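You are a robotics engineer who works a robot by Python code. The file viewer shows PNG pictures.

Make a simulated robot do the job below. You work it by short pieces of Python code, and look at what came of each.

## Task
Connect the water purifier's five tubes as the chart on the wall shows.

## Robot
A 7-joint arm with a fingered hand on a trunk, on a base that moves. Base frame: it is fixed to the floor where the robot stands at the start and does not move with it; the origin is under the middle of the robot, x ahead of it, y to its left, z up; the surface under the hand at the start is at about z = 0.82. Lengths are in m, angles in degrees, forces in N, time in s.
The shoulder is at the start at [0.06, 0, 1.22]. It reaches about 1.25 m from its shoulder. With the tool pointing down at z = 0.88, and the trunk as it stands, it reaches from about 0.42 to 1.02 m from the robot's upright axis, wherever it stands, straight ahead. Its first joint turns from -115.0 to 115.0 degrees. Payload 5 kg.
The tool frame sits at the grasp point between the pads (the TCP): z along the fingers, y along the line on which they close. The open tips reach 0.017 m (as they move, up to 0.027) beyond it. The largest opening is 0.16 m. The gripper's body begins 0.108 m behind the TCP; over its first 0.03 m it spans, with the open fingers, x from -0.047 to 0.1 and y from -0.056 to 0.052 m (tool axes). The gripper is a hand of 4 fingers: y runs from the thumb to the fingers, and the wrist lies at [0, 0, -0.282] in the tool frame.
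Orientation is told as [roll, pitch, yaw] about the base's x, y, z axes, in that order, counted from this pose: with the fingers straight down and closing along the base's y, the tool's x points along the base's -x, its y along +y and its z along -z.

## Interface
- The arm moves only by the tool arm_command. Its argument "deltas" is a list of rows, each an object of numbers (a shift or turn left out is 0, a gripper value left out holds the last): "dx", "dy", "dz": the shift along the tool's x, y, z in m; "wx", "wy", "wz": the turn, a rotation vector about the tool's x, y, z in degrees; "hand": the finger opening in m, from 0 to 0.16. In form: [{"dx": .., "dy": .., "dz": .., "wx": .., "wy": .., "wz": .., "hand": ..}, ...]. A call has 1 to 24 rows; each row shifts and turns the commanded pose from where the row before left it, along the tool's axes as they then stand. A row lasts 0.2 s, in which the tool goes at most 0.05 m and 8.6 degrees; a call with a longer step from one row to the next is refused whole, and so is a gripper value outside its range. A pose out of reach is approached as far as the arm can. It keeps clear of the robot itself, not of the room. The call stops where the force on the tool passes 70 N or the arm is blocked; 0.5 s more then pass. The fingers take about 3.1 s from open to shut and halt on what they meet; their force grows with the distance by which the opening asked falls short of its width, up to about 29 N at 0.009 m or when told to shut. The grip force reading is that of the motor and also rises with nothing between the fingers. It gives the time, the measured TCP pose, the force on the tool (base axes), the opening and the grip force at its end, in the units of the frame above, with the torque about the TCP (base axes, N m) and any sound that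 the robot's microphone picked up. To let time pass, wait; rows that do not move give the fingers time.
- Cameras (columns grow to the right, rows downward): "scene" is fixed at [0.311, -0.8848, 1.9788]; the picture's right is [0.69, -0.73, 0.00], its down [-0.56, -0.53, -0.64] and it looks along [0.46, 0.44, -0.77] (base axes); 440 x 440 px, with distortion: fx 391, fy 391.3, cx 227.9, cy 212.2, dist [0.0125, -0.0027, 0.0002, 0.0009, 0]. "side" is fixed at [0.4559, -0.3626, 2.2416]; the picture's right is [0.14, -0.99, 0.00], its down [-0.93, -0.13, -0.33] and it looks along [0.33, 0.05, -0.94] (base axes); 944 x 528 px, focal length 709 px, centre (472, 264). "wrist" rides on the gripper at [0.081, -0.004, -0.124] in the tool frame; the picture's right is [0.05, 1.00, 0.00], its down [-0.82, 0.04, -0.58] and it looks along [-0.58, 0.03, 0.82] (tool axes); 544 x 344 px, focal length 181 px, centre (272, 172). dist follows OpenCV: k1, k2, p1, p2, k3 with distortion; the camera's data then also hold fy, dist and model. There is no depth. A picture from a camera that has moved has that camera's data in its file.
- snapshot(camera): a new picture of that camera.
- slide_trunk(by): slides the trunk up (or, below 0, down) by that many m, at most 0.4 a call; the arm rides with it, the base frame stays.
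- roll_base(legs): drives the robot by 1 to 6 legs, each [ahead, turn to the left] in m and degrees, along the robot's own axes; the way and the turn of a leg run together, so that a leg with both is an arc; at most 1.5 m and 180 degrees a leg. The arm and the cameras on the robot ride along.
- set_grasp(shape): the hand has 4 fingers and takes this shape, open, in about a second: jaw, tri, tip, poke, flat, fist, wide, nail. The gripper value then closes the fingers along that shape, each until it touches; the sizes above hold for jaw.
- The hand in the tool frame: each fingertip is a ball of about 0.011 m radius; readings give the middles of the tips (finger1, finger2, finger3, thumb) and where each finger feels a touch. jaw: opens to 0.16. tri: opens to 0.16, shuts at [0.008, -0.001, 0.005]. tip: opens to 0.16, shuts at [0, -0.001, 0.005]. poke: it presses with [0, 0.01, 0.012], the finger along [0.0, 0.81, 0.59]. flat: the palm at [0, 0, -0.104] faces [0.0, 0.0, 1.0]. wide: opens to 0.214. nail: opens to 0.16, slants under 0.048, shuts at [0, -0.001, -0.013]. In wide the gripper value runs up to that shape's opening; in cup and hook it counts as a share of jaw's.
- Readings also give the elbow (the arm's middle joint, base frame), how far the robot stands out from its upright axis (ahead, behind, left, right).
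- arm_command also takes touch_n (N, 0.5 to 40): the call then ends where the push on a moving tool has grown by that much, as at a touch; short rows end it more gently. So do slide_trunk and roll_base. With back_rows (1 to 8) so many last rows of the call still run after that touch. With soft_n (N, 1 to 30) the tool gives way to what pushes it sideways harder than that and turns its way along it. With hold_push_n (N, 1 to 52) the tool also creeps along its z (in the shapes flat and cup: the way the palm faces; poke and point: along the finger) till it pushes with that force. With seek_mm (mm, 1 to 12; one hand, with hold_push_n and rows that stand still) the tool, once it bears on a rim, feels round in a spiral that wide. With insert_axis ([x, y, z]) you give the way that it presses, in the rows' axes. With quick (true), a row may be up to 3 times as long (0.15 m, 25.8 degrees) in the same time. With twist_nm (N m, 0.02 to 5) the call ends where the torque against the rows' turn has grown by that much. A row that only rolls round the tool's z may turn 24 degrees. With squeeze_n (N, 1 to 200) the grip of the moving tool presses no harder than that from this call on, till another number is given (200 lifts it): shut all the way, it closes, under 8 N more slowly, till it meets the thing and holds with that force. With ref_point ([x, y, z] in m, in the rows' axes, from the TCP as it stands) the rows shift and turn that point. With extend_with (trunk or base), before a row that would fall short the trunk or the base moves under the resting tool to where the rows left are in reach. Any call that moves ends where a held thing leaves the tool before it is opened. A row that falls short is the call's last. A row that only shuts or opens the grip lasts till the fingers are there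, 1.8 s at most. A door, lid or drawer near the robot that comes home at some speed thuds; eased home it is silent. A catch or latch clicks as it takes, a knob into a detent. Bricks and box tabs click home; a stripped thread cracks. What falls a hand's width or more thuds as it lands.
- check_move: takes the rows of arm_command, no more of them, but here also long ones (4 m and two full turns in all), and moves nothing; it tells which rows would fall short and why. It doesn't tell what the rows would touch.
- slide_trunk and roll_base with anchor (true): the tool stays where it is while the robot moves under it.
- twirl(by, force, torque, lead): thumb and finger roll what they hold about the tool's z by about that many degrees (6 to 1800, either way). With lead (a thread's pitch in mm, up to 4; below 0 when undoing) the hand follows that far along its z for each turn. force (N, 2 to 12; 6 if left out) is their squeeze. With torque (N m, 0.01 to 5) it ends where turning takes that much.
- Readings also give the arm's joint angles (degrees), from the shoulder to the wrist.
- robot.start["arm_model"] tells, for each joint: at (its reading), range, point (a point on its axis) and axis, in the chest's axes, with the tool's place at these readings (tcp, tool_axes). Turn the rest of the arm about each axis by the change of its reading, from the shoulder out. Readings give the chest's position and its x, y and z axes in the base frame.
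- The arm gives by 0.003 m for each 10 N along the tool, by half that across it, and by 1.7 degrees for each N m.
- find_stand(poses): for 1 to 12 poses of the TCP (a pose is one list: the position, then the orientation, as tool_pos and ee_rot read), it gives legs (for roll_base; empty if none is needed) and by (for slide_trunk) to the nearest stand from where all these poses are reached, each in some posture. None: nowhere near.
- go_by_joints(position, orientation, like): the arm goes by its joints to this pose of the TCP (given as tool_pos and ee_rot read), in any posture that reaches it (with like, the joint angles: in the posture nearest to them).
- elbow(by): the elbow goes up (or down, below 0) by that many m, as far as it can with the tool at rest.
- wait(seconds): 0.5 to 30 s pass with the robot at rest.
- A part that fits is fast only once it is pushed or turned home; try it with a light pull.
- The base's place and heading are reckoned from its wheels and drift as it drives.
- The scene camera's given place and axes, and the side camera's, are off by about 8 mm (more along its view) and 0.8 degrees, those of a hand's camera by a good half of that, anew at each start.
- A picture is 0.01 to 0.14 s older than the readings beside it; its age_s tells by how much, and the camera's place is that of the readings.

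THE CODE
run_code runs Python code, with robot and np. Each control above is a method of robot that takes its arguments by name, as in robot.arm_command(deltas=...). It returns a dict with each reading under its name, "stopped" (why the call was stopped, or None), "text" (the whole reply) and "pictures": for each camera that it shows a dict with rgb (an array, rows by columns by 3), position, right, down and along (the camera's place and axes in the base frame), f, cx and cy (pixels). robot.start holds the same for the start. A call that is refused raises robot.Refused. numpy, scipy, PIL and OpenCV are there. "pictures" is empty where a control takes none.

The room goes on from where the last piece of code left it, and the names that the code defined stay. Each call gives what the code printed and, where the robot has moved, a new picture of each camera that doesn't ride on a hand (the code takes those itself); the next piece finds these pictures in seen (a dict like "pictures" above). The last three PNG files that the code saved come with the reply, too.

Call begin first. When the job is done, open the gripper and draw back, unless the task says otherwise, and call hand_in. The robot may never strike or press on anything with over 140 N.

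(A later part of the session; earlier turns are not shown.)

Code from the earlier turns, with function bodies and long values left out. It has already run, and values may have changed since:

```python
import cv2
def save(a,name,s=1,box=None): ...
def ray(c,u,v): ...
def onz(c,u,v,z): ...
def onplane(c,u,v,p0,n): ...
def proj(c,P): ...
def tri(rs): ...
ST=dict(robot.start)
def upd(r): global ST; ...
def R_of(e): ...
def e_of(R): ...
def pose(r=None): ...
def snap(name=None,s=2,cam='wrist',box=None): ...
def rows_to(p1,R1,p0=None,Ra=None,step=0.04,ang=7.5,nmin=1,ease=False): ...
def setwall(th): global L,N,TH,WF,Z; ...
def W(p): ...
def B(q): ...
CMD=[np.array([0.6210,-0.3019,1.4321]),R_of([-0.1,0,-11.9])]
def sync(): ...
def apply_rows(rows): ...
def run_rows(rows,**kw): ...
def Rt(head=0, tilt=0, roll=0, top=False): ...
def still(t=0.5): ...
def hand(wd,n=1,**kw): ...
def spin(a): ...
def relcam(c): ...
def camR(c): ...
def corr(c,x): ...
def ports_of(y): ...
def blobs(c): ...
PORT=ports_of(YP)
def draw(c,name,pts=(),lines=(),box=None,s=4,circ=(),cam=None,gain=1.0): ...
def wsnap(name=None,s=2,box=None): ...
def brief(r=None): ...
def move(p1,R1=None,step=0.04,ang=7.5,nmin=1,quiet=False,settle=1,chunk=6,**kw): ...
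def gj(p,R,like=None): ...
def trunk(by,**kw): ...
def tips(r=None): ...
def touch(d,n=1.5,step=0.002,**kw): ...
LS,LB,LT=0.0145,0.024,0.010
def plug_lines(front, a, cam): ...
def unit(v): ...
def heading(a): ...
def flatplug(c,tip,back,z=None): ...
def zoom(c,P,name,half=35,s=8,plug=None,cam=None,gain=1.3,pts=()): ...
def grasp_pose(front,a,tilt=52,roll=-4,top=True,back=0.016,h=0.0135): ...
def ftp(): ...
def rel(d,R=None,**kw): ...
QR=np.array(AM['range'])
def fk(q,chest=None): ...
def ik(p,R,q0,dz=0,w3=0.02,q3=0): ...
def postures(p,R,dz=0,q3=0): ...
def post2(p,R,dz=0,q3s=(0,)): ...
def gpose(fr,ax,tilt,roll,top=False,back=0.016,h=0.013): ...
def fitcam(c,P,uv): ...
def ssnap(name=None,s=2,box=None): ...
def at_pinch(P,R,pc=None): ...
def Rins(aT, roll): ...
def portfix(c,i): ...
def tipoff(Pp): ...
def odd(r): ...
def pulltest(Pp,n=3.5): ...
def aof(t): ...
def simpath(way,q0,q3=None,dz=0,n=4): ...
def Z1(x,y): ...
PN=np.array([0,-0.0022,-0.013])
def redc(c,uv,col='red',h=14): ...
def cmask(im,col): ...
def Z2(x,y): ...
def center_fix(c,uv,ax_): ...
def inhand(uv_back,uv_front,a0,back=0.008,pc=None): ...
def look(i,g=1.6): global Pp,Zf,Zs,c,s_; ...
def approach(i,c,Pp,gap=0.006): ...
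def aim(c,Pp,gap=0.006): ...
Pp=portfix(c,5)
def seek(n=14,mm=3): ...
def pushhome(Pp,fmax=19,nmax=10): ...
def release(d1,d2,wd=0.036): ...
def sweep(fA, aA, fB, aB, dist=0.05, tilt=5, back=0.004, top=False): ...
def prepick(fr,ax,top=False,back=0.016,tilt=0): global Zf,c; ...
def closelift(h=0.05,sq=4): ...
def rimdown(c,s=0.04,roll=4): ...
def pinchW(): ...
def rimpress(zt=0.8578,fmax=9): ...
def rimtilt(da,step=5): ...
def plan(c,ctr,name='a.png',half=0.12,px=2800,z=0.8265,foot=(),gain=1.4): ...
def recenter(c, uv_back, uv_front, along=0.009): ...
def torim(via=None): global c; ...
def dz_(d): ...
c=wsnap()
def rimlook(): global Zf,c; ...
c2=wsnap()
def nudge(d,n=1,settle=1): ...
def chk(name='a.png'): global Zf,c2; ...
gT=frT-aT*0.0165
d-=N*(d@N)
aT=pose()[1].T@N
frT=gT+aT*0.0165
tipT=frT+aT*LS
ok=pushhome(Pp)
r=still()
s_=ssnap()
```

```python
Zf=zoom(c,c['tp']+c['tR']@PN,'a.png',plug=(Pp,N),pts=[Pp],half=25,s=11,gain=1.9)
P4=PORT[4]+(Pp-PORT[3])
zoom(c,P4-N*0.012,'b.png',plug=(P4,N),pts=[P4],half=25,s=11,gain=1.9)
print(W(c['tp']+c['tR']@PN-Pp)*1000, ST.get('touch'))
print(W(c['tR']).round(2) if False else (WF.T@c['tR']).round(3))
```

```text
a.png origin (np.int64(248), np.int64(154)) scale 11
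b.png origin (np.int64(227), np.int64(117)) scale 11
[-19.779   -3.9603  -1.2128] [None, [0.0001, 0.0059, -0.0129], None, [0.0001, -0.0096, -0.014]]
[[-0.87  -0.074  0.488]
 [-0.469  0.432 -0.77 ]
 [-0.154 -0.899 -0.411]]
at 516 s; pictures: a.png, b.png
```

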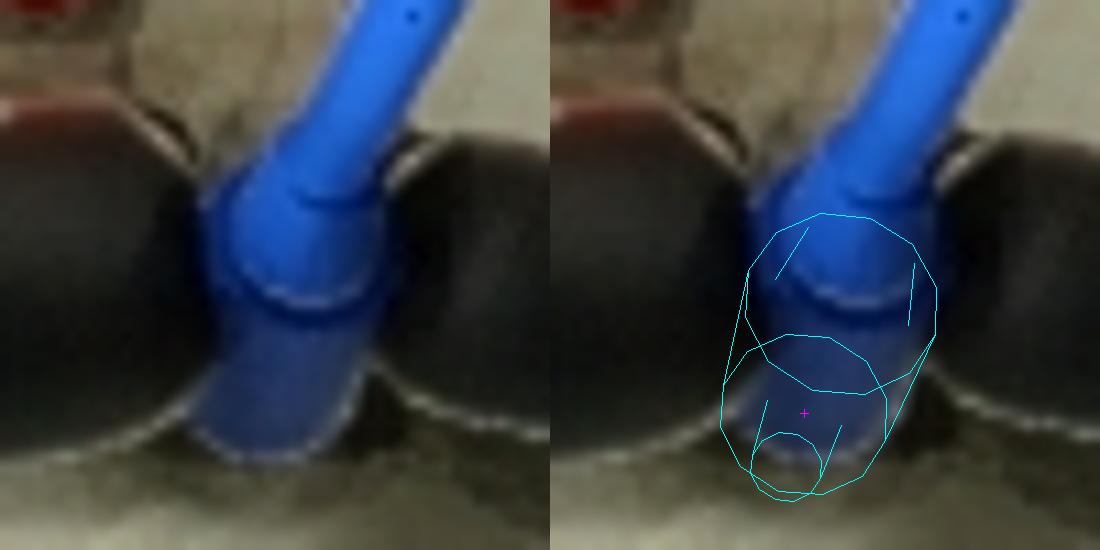

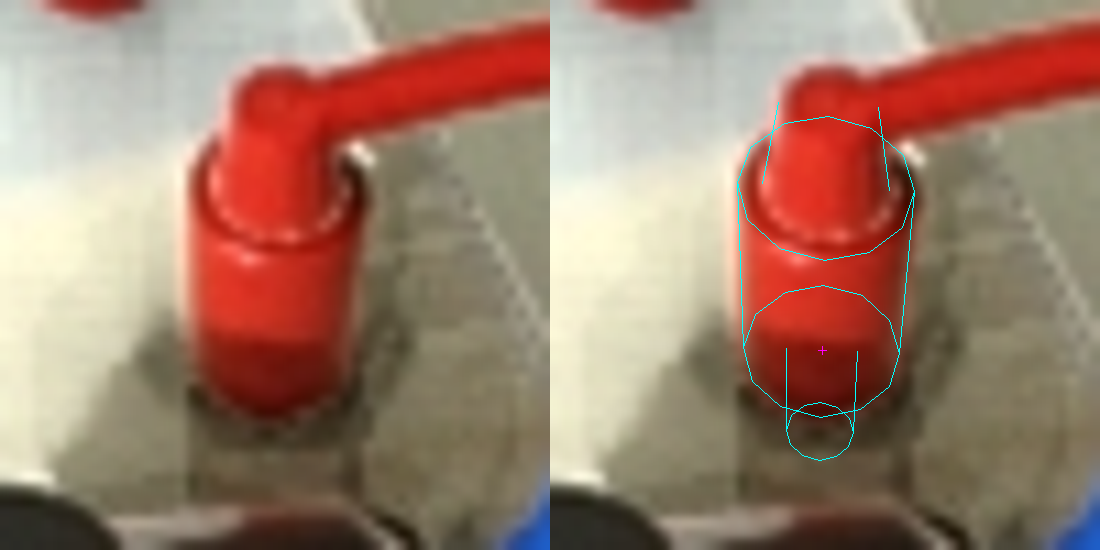

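```python
nudge(-N*0.0015,1,1);print(W(ST['wrist_force']).round(1),tipoff(Pp))
u=unit(0.77*L+0.41*Z)
for k in range(3):
    nudge(u*0.001,1,1);print(W(ST['wrist_force']).round(1),tipoff(Pp),ST['joint angles']);odd(ST)
c=wsnap('b.png');Pp=portfix(c,3)
Zf=zoom(c,c['tp']+c['tR']@PN,'a.png',plug=(Pp,N),pts=[Pp],half=25,s=11,gain=1.9)
print(W(c['tp']+c['tR']@PN-Pp)*1000)
```

```text
[-5.5 -2.4  2.5] [10.3 -5.3  0.6]
[-5.7 -3.   2.6] [10.2 -5.1  0.6] [-41.9, 98.7, -65.0, 91.4, 9.5, 3.7, -78.0]
[-5.5 -2.6  0.6] [ 9.7 -6.4 -0. ] [-42.0, 98.6, -65.0, 91.4, 9.4, 3.7, -78.0]
[-5.5 -5.   0.1] [ 9.  -3.7 -0.3] [-42.1, 98.6, -65.0, 91.4, 9.4, 3.8, -77.9]
ports [(2, [0.6, -1.8]), (6, [-1.3, -1.6]), (7, [-1.7, -1.5]), (8, [-2.1, -1.5]), (9, [-2.6, -1.5])]
a.png origin (np.int64(248), np.int64(154)) scale 11
[-22.4901  -1.3344  -0.124 ]
at 518 s; pictures: scene, side, b.png, a.png
```

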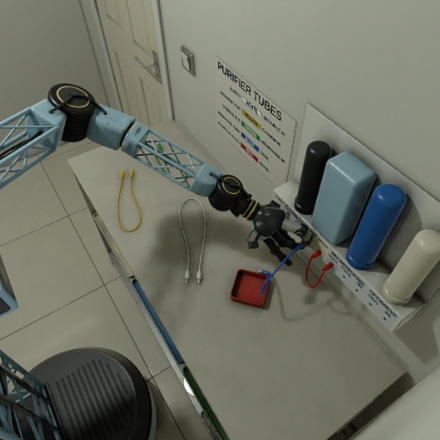

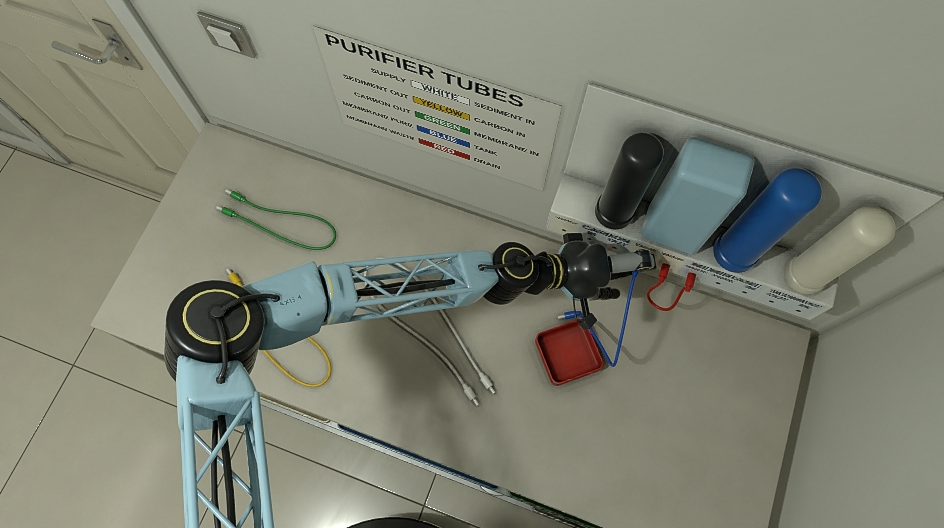

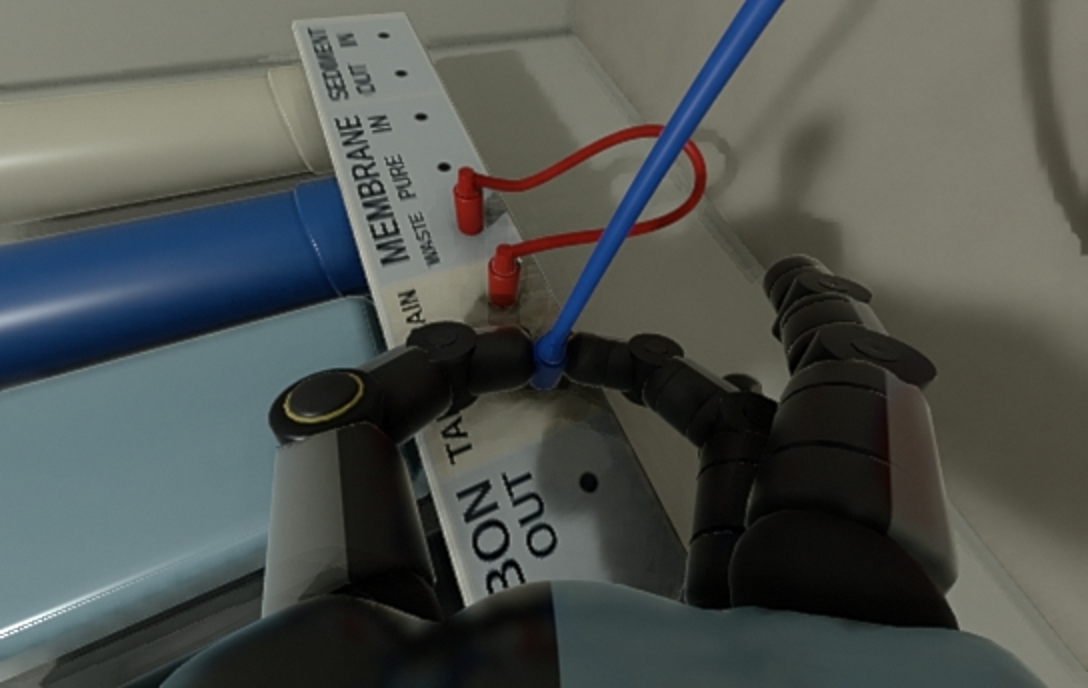

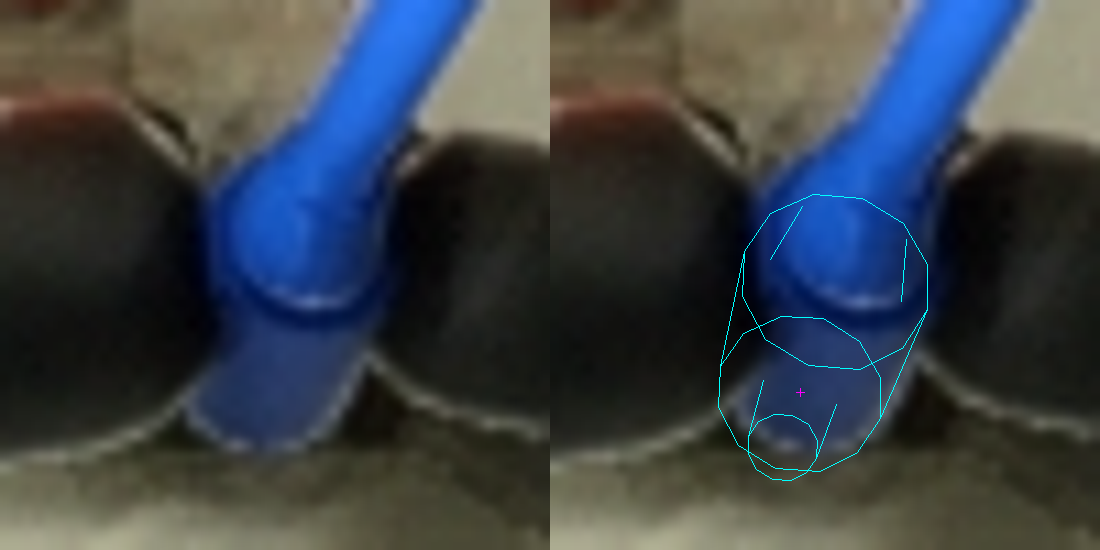

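```python
nudge(-N*0.001,1,0)
r=run_rows([{'hand':0.0},{},{}],squeeze_n=4);print(W(ST['wrist_force']).round(1),tipoff(Pp));ftp();odd(r)
for k in range(1):
    nudge(u*0.001,1,2);print(W(ST['wrist_force']).round(1),tipoff(Pp),ST['joint angles']);odd(ST)
c=wsnap('b.png');Pp=portfix(c,3)
Zf=zoom(c,c['tp']+c['tR']@PN,'a.png',plug=(Pp,N),pts=[Pp],half=25,s=11,gain=1.9)
print(W(c['tp']+c['tR']@PN-Pp)*1000)
```

```text
[-4.5 -1.1  0.1] [9.6 0.2 1.3]
   w 0.0083 ff 4.8 [[0.0303, 0.0939, 0.0049], [0.0006, 0.0136, -0.0105], [-0.03, 0.0934, 0.0051], [0.0003, -0.0186, -0.0142]] [None, [0.0003, 0.0071, -0.0116], None, [-0.0013, -0.009, -0.0127]]
[-4.4 -1.8  0.3] [8.8 2.  0.4] [-42.3, 98.5, -64.9, 91.6, 9.4, 3.7, -77.9]
ports [(2, [-0.1, -0.7]), (6, [-0.0, -0.4]), (7, [0.2, -0.3]), (8, [0.2, -0.3]), (9, [0.5, -0.2])]
a.png origin (np.int64(248), np.int64(154)) scale 11
[-21.2826   0.8882  -0.1676]
at 521 s; pictures: scene, side, b.png, a.png
```

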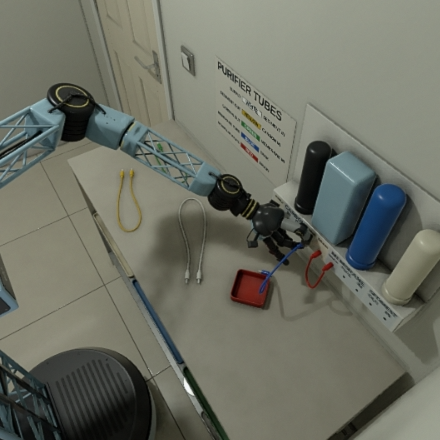

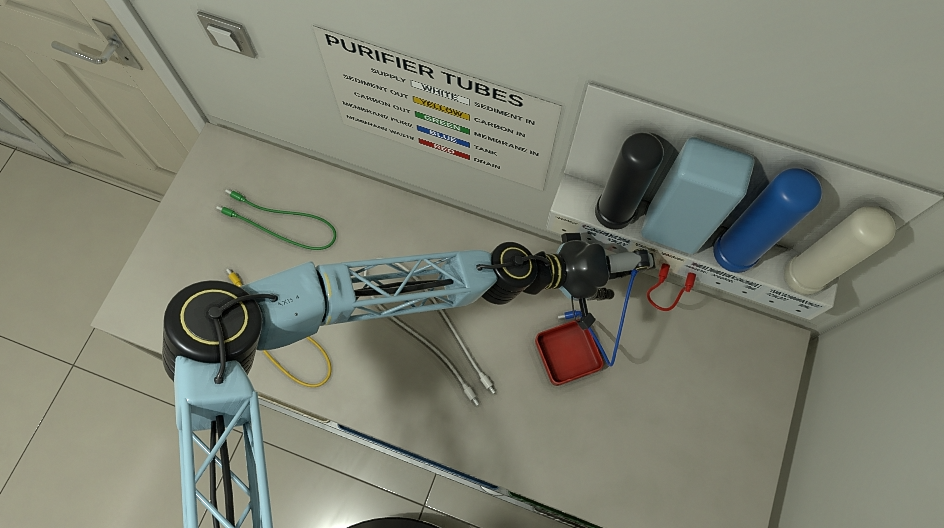

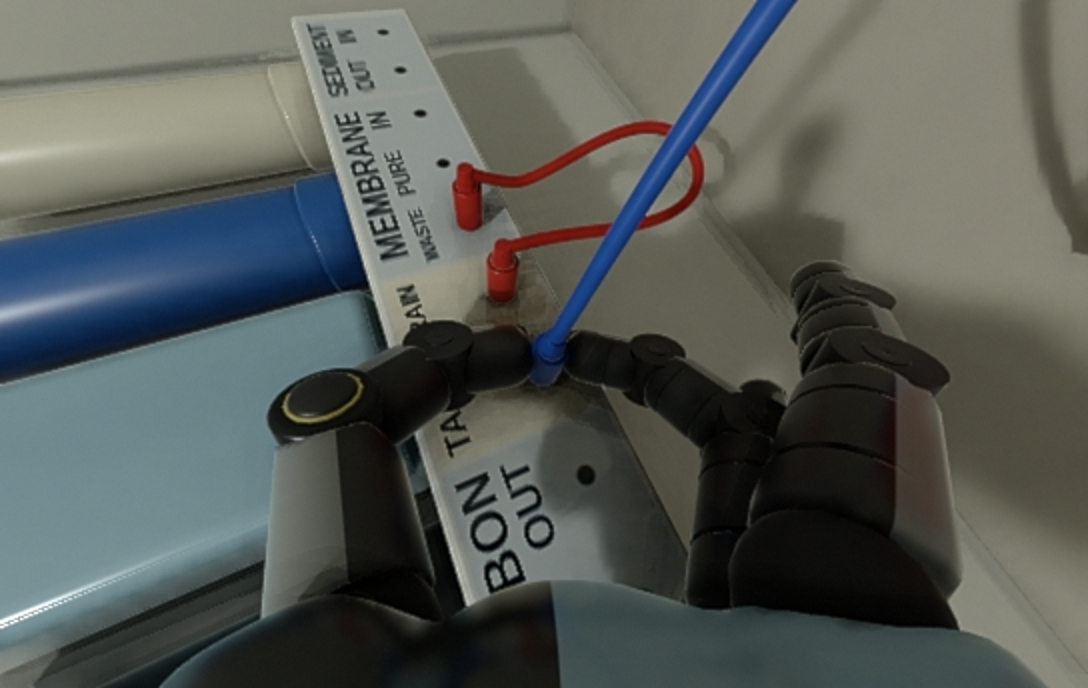

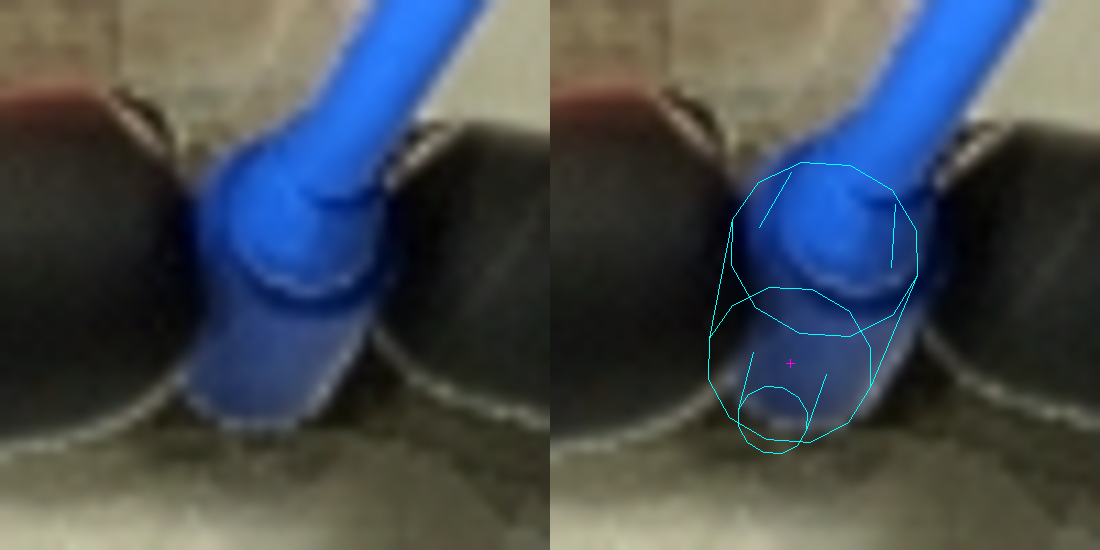

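```python
nudge(-CMD[1][:,1]*0.0007,1,0)
r=run_rows([{'hand':0.0},{}],squeeze_n=14);ftp()
def pinchoff(Pp): return (W(pinchW()-Pp)*1000).round(1)
print(pinchoff(Pp))
s=pushhome(Pp,fmax=18,nmax=8);print(s,pinchoff(Pp))
c=wsnap('b.png');Pp=portfix(c,3)
Zf=zoom(c,c['tp']+c['tR']@PN,'a.png',plug=(Pp,N),pts=[Pp],half=25,s=11,gain=1.9)
print(W(c['tp']+c['tR']@PN-Pp)*1000);brief()
```

```text
w 0.0088 ff 13.9 [[0.0305, 0.0972, 0.0038], [0.0002, 0.014, -0.0124], [-0.0303, 0.097, 0.0029], [0.0002, -0.0181, -0.0133]] [None, [0.0003, 0.0058, -0.0136], None, [0.0005, -0.0095, -0.013]]
[-21.5   2.6   0.3]
   push F [-6.1 -1.7 -0.1] [11.8  1.2  1.1] w 0.0088 14.0 []
   push F [-10.   -2.7   0.4] [12.2  0.2  0.4] w 0.0089 14.3 []
   push F [-11.9  -1.9  -0.5] [12.6 -0.4 -0.8] w 0.0091 13.5 []
   push F [-11.8  -2.3  -1.8] [16.5 -0.5  0.8] w 0.0091 13.8 ['heard: snap']
   push F [-11.9  -2.3   0.2] [15.9 -0.3  1.2] w 0.0091 13.7 []
   push F [-14.5  -2.1  -2. ] [16.3 -0.5  1.5] w 0.0092 14.4 []
   w 0.0092 ff 14.4 [[0.0299, 0.0936, 0.0041], [0.0002, 0.014, -0.0124], [-0.0295, 0.095, 0.0037], [-0.0002, -0.0185, -0.0159]] [None, [0.0001, 0.0062, -0.0133], None, [0.0001, -0.0088, -0.0139]]
True [-14.8  -0.3   1.8]
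ports [(2, [1.2, -0.2]), (6, [1.6, 0.2]), (7, [1.7, 0.4]), (8, [2.0, 0.4]), (9, [2.4, 0.5])]
a.png origin (np.int64(248), np.int64(154)) scale 11
[-13.3463  -0.5729   0.6344]
t 527.3 W [ 1.033  -0.3986  1.0396] F [-14.5  -2.1  -2. ] T [ 0.01 -0.1   0.14] w 0.0092 ff 14.4 q [-41.6, 98.6, -65.2, 90.2, 9.0, 4.5, -77.9] elb [0.61 0.12 1.35] stop None
at 527 s; pictures: scene, side, b.png, a.png
```

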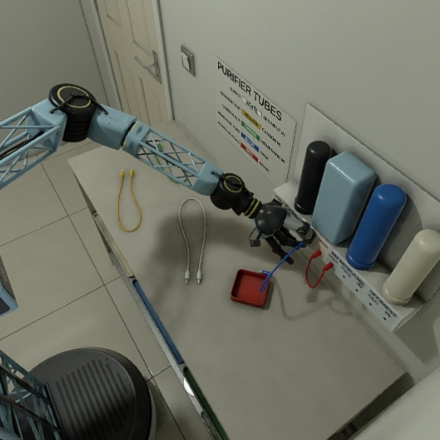

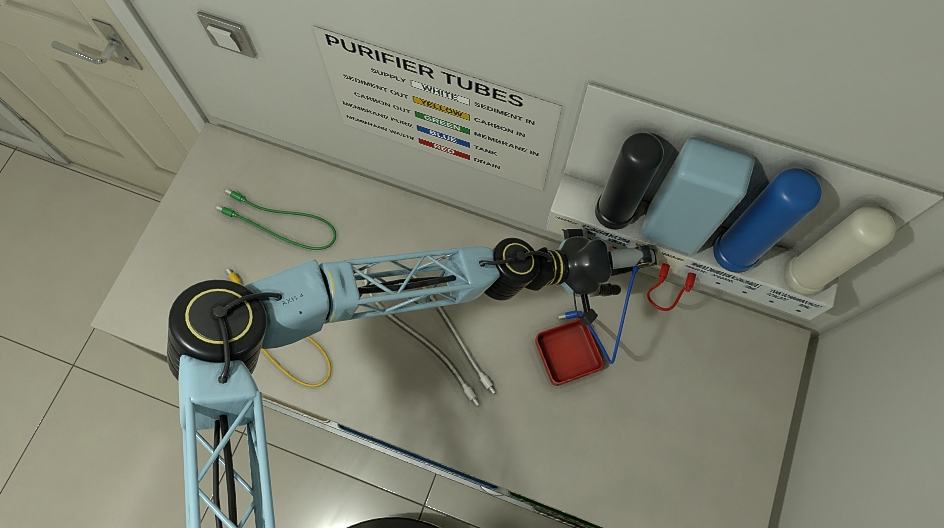

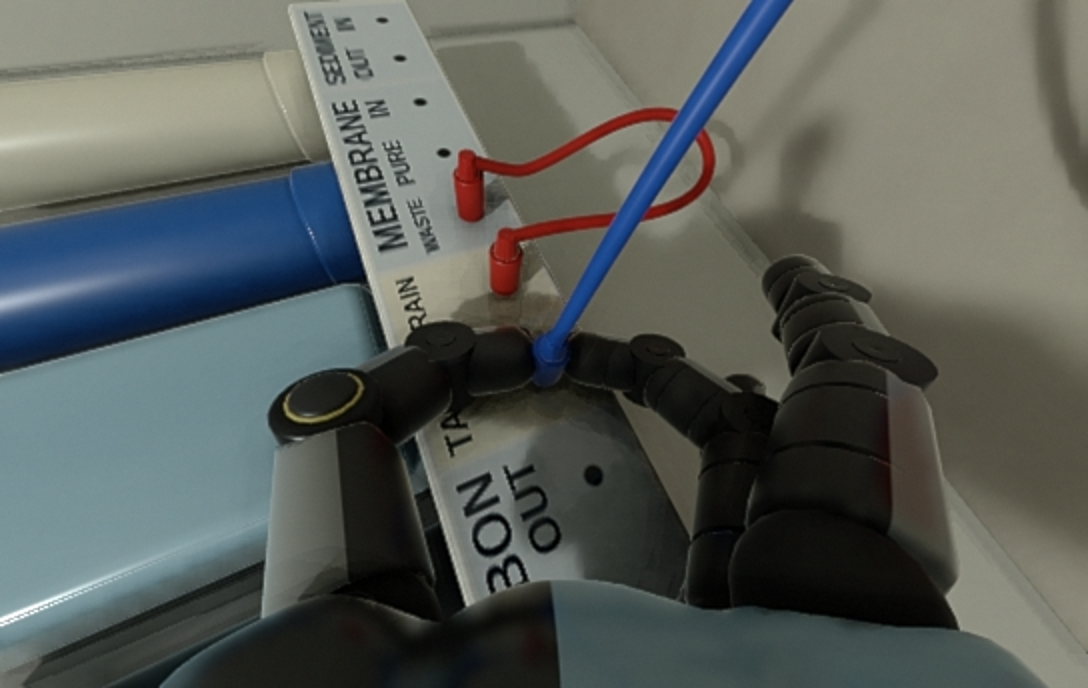

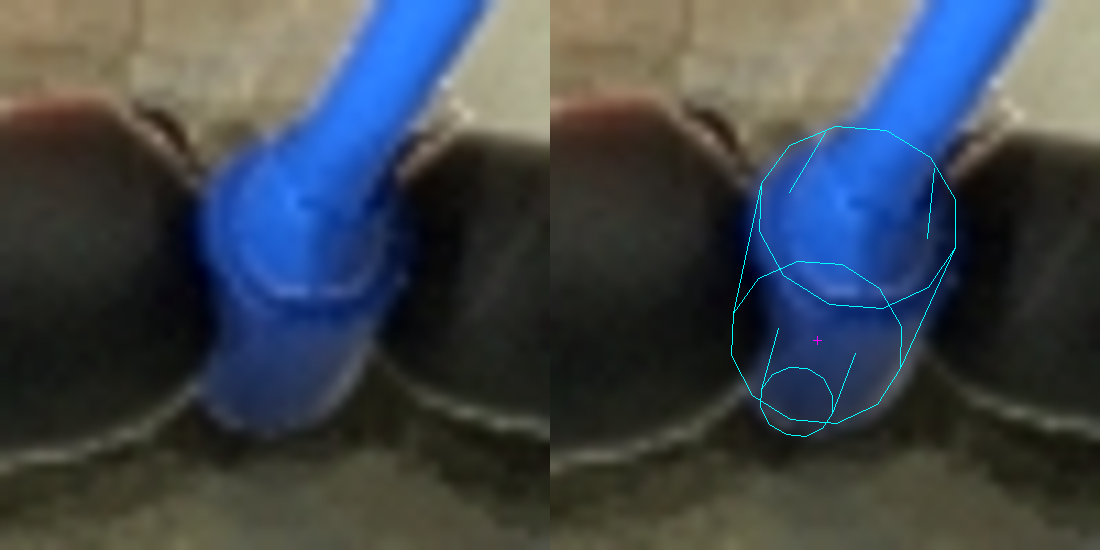

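```python
pulltest(Pp)
zt=CMD[1][:,2].copy()
release(-N*0.03-zt*0.01,-N*0.05-zt*0.02)
c=wsnap('b.png')
```

```text
pull F -7.2 [15.8 -1.7  0.8]
   pull F -2.6 [15.3 -1.3  0.7]
   pull F -0.7 [16.4  0.3 -0.5]
   pull F 3.7 [16.   0.6 -0.5]
   w 0.0362 ff 0.0 [[0.0298, 0.1249, -0.0148], [-0.0004, 0.0294, -0.0117], [-0.0304, 0.1235, -0.016], [-0.0003, -0.0304, -0.0133]] None
t 534.9 W [ 0.9973 -0.3869  1.0442] F [0.5 0.2 0.2] T [ 0.    0.03 -0.01] w 0.0359 ff 0.1 q [-45.2, 97.7, -64.0, 96.9, 8.8, 1.3, -76.9] elb [0.59 0.15 1.36] stop None
t 537.9 W [ 0.9394 -0.3717  1.0511] F [0.3 0.7 0.6] T [-0.    0.01  0.  ] w 0.0359 ff 0.1 q [-50.7, 96.6, -62.4, 106.4, 8.9, -2.8, -75.3] elb [0.56 0.19 1.37] stop None
at 538 s; pictures: scene, side, b.png
```

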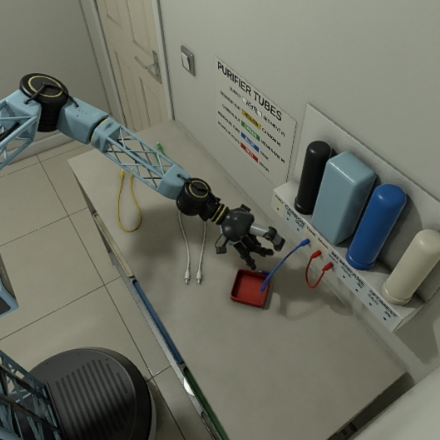

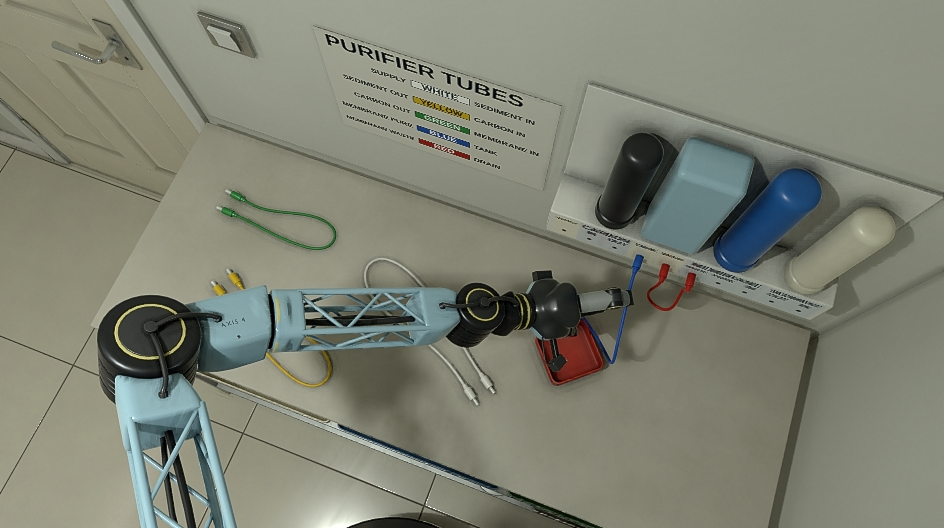

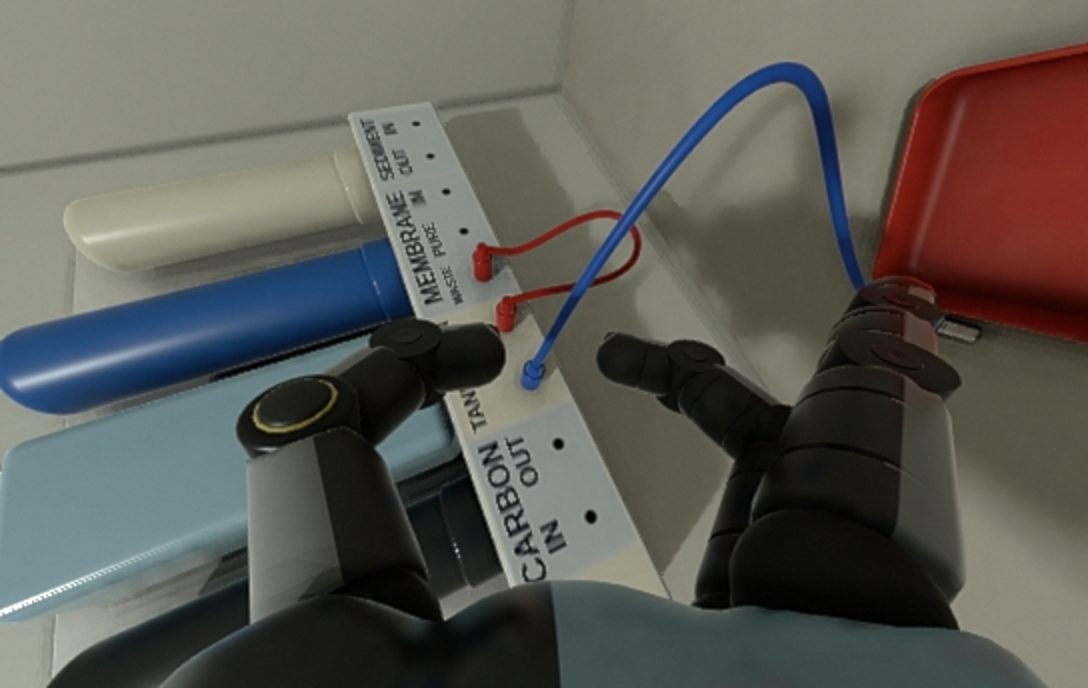

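```python
zt=CMD[1][:,2].copy()
move(CMD[0]-zt*0.10+Z*0.03)
print(QR.T)
for hd in (110,38.6):
    print(hd);post2(B([0.93,-0.29,0.86]),Rt(hd,0),q3s=(0,-40))
print('tilted');post2(B([0.85,-0.293,0.86]),Rt(38.6,55),q3s=(0,-40))
for t,ro in((50,-70),(50,-90),(60,-90)):
    print('port6',t,ro);R=Rins(aof(t),ro);post2(at_pinch(PORT[6]-N*0.02,R),R,q3s=(0,-40,-65))
```

```text
t 539.2 W [ 0.8883 -0.2951  1.123 ] F [ 0.6 -0.4  0.1] T [ 0.02 -0.02  0.04] w 0.0359 ff 0.0 q [-61.5, 88.4, -63.3, 116.7, 6.6, 0.2, -75.7] elb [0.49 0.25 1.44] stop None
   err [0.0006 0.0018 0.0005] 0.10
[[-112.  -18. -147.    2. -164. -115. -172.]
 [ 112.  155.  147.  147.  164.  115.  172.]]
110
    [  9.  74.  -0.  82.   0.  25. 150.] elb [ 0.7  -0.25  1.54]
    [ -17.   83.  -40.   82. -110.  -43.  -73.] elb [ 0.7  -0.06  1.47]
    [-17.  83. -40.  82.  70.  43. 107.] elb [ 0.7  -0.06  1.47]
38.6
    [   9.   74.    0.   82.    0.   25. -138.] elb [ 0.7  -0.25  1.54]
    [ -17.   83.  -40.   82. -110.  -43.   -2.] elb [ 0.7  -0.06  1.47]
tilted
    [ 30.  81.  -0. 102. -68. -56. -92.] elb [ 0.65 -0.42  1.48]
    [ 30.  81.   0. 102. 112.  56.  88.] elb [ 0.65 -0.42  1.48]
    [ -8.  95. -40. 102. -41. -92. -66.] elb [ 0.71 -0.13  1.37]
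    [ -8.  95. -40. 102. 139.  92. 114.] elb [ 0.71 -0.13  1.37]
port6 50 -70
    [  18.   74.   -0.   94.   21.  -66. -169.] elb [ 0.68 -0.33  1.54]
    [  18.   74.   -0.   94. -159.   66.   11.] elb [ 0.68 -0.33  1.54]
    [ -13.   85.  -40.   94.   32.  -49. -132.] elb [ 0.71 -0.09  1.45]
    [ -13.   85.  -40.   94. -148.   49.   48.] elb [ 0.71 -0.09  1.46]
    [-28. 105. -65.  94.  29. -35. -96.] elb [0.66 0.02 1.29]
    [ -28.  105.  -65.   94. -151.   35.   84.] elb [0.66 0.02 1.29]
port6 50 -90
    [  17.   80.   -0.   89. -157.   80.   -4.] elb [ 0.69 -0.32  1.49]
    [ -14.   92.  -40.   89.   47.  -59. -153.] elb [ 0.71 -0.08  1.4 ]
    [ -14.   92.  -40.   89. -133.   59.   27.] elb [ 0.71 -0.08  1.4 ]
    [ -29.  112.  -65.   89.   58.  -37. -131.] elb [0.64 0.02 1.24]
    [ -29.  112.  -65.   89. -122.   37.   49.] elb [0.64 0.02 1.24]
port6 60 -90
    [ -10.   92.  -40.   91.   33.  -67. -146.] elb [ 0.71 -0.11  1.4 ]
    [ -10.   92.  -40.   91. -147.   67.   34.] elb [ 0.71 -0.11  1.4 ]
    [ -26.  112.  -65.   91.   46.  -49. -120.] elb [ 0.64 -0.    1.24]
    [ -26.  112.  -65.   91. -134.   49.   60.] elb [ 0.64 -0.    1.24]
at 539 s; pictures: scene, side
```

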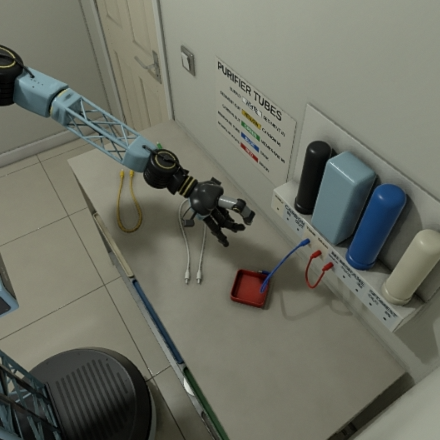

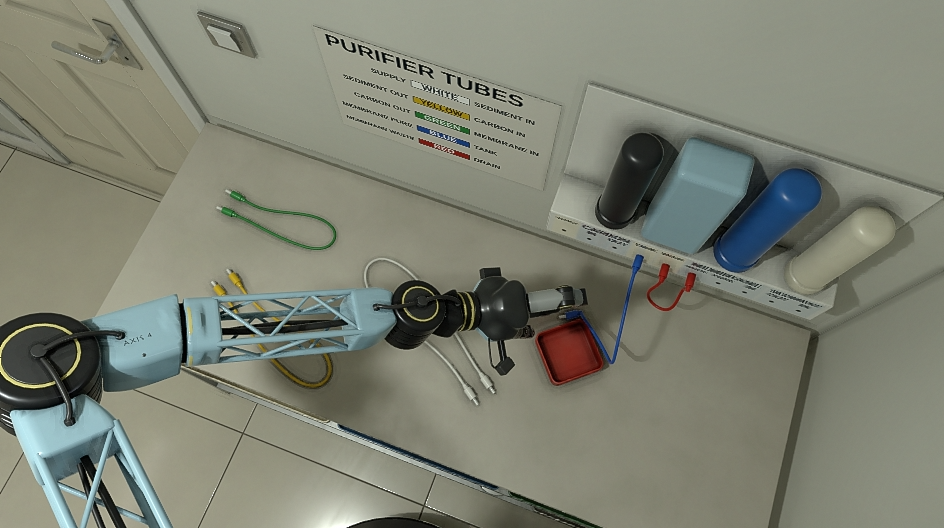

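```python
gj(B([0.88,-0.20,1.0]),Rt(100,0),like=[-17,83,-40,82,-110,-43,-63])
still(0.5)
c=wsnap('b.png');s_=ssnap('c.png',s=6,box=(510,260,660,400))
```

```text
t 544.2 W [ 0.8796 -0.2012  1.0016] F [-0.3 -0.7 -0.5] T [0.04 0.01 0.  ] w 0.036 ff 0.1 q [-28.9, 67.1, -43.0, 100.6, -111.9, -42.6, -62.1] elb [0.65 0.03 1.61] stop None
at 545 s; pictures: scene, side, b.png, c.png
```

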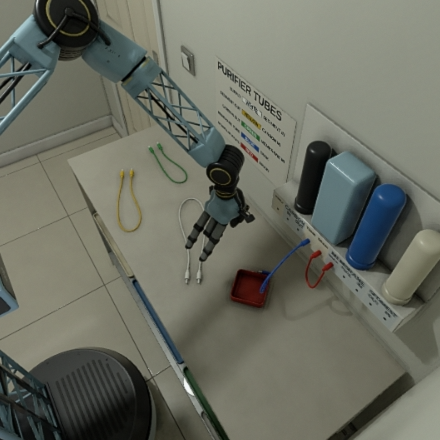

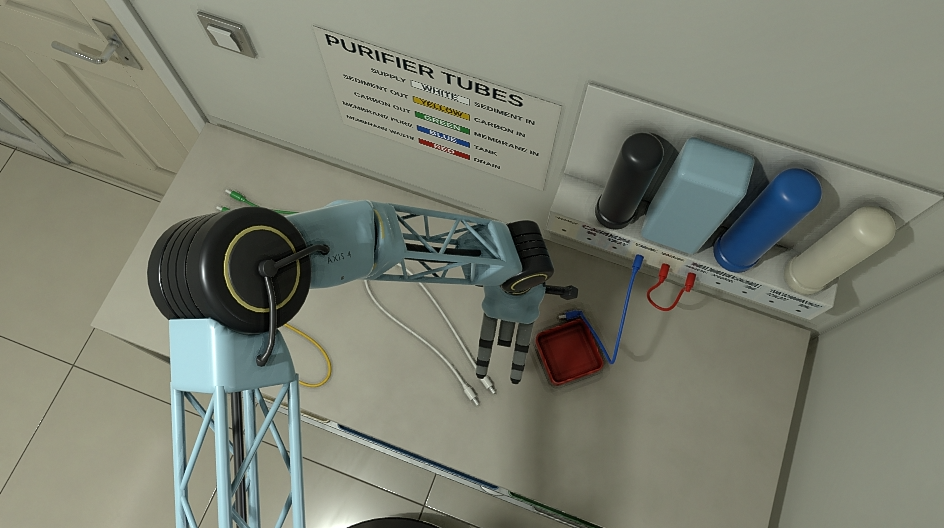

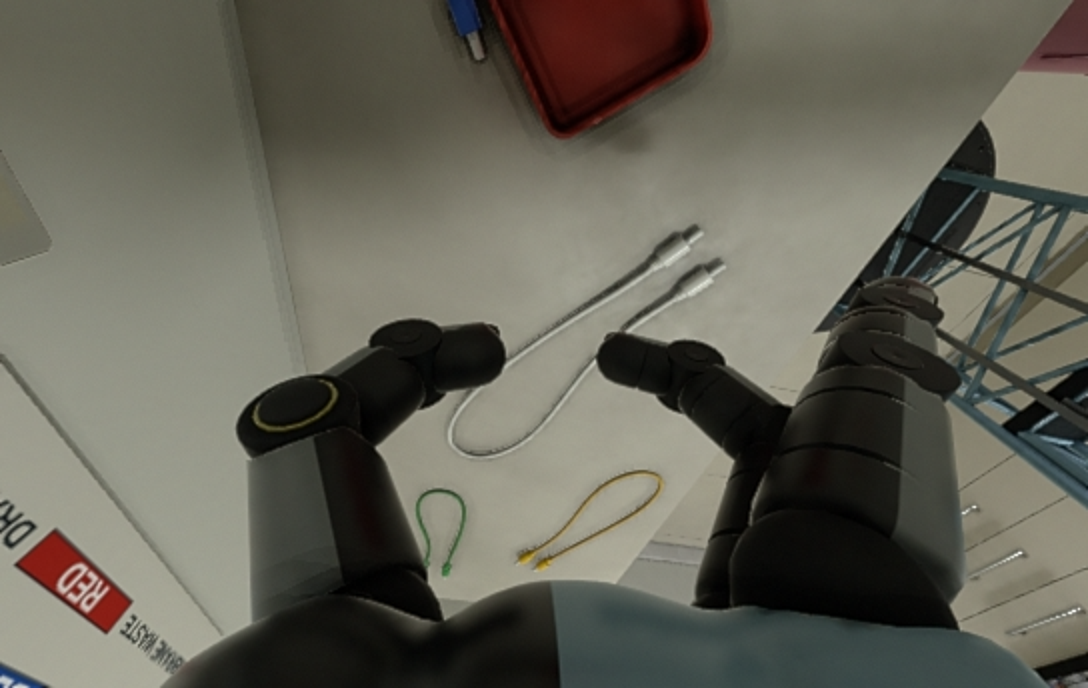

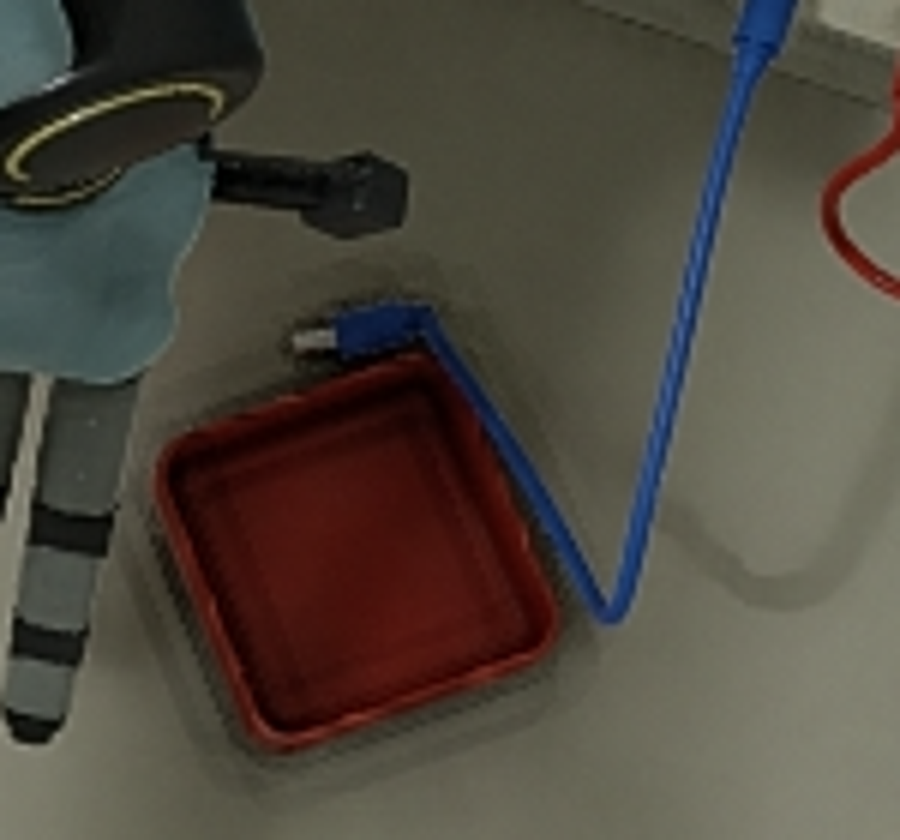

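```python
move(B([0.92,-0.27,0.94]),Rt(112,0),settle=3)
c=wsnap('b.png');PF=plan(c,(0.93,-0.32),half=0.13,px=3000,gain=1.8)
s_=ssnap()
```

```text
t 546.3 W [ 0.9183 -0.2691  0.9402] F [ 0.6 -0.8 -0.5] T [-0.01 -0.03  0.  ] w 0.036 ff 0.0 q [-19.6, 74.2, -40.4, 89.9, -113.6, -42.9, -74.6] elb [ 0.69 -0.03  1.55] stop None
   err [-0.0017  0.0009  0.0002] 0.16
at 546 s; pictures: scene, side, b.png, a.png
```

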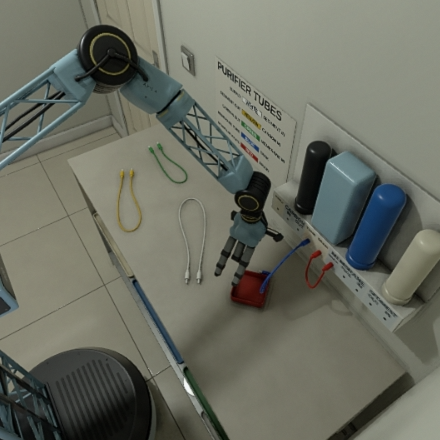

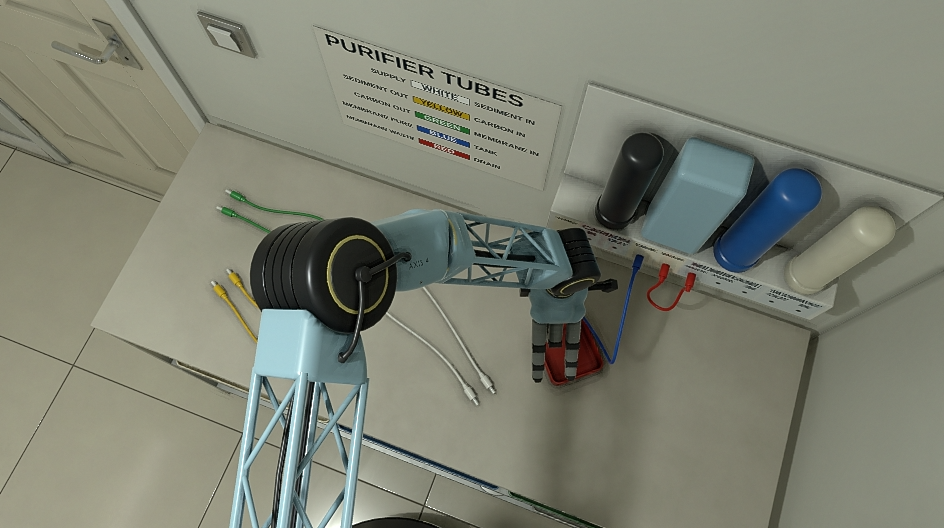

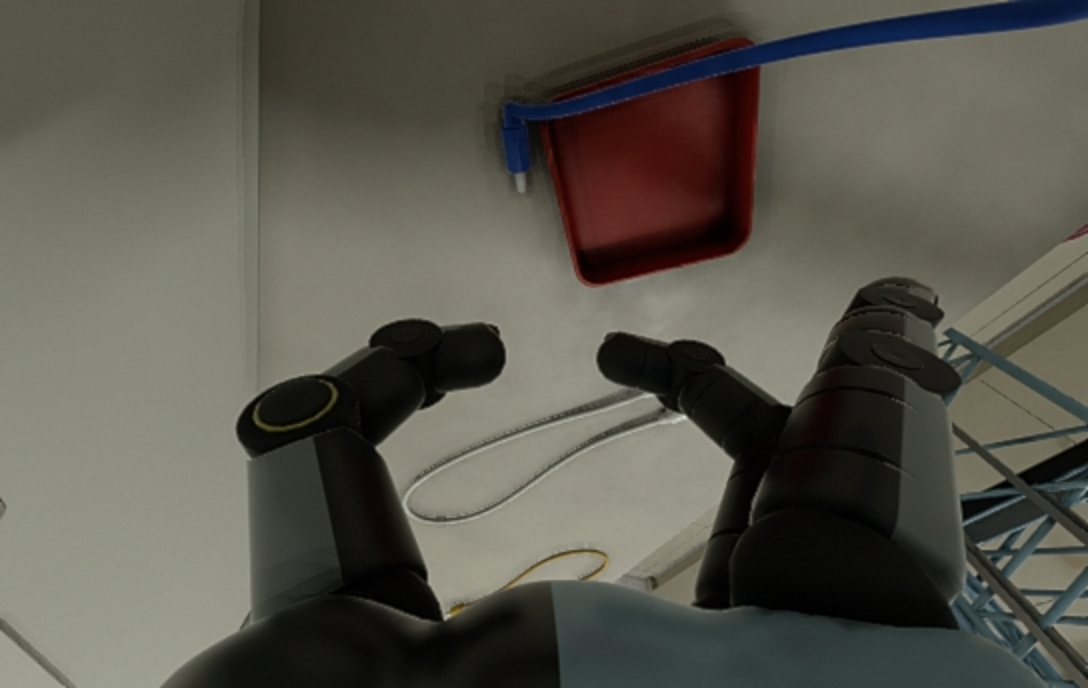

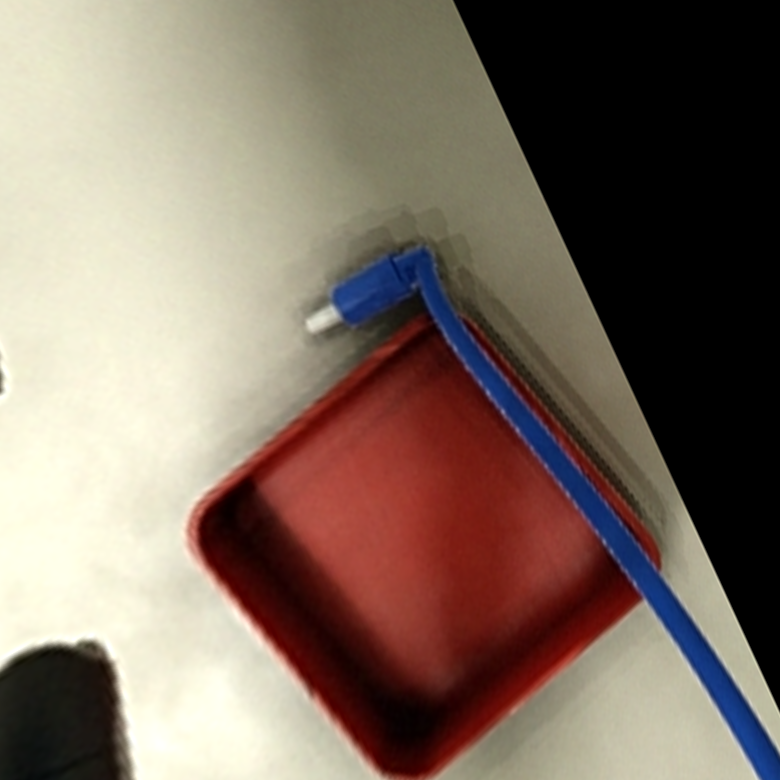

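```python
def mask(c,col):
    im=c['rgb'].astype(float);r,g,b=im[...,0],im[...,1],im[...,2]
    if col=='blue': return (b>1.5*r+8)&(b>1.25*g)
    if col=='green': return (g>1.4*r+5)&(g>1.25*b)
    if col=='yellow': return (r>1.9*b+15)&(g>1.5*b+5)&(g>0.55*r)
    if col=='red': return (r>2*g)&(r>2*b)&(r>40)
def carve(cams,col,lo,hi,res=0.002):
    g=[np.arange(a,b,res) for a,b in zip(lo,hi)]
    P=np.stack(np.meshgrid(*g,indexing='ij'),-1).reshape(-1,3)@WF.T
    for cm in cams:
        m=cv2.dilate(mask(cm,col).astype(np.uint8),np.ones((2,2),np.uint8))>0
        uv=np.floor(proj(cm,P)).astype(int);ok=(uv[:,0]>=0)&(uv[:,1]>=0)&(uv[:,0]<m.shape[1])&(uv[:,1]<m.shape[0])&((P-cm['position'])@cm['along']>0.01)
        P=P[ok];uv=uv[ok];P=P[m[uv[:,1],uv[:,0]]]
    return W(P)
cA=c
move(B([0.87,-0.25,0.95]),Rt(135,15),settle=3)
cB=wsnap('b.png');s_=ssnap()
Q=carve([cA,cB],'blue',(0.8,-0.45,0.82),(1.0,-0.28,1.0),0.0015)
for z in np.arange(0.825,0.96,0.01):
    q=Q[abs(Q[:,2]-z)<0.002]
    if len(q): print('%.3f'%z,len(q),q.mean(0)[:2].round(4),q.std(0)[:2].round(4))
```

```text
t 547.8 W [ 0.8695 -0.2497  0.9513] F [ 0.  -0.5  0.2] T [ 0.   -0.02  0.  ] w 0.036 ff 0.1 q [-13.7, 72.3, -35.6, 88.4, -122.4, -55.0, -94.9] elb [ 0.7  -0.08  1.56] stop None
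   err [-0.0005  0.0003  0.0013] 0.10
0.865 5 [ 0.8345 -0.432 ] [0.0028 0.0019]
0.875 29 [ 0.837  -0.4297] [0.0064 0.0041]
0.885 43 [ 0.8393 -0.4275] [0.0082 0.0053]
0.895 111 [ 0.841  -0.4257] [0.0104 0.0069]
0.905 145 [ 0.8464 -0.4215] [0.0099 0.0067]
0.915 118 [ 0.8535 -0.4161] [0.0091 0.0063]
0.925 175 [ 0.8606 -0.4109] [0.0078 0.0055]
0.935 157 [ 0.8675 -0.4056] [0.0063 0.0044]
0.945 63 [ 0.8735 -0.4012] [0.005  0.0029]
0.955 33 [ 0.8811 -0.3958] [0.0034 0.0021]
at 548 s; pictures: scene, side, b.png
```

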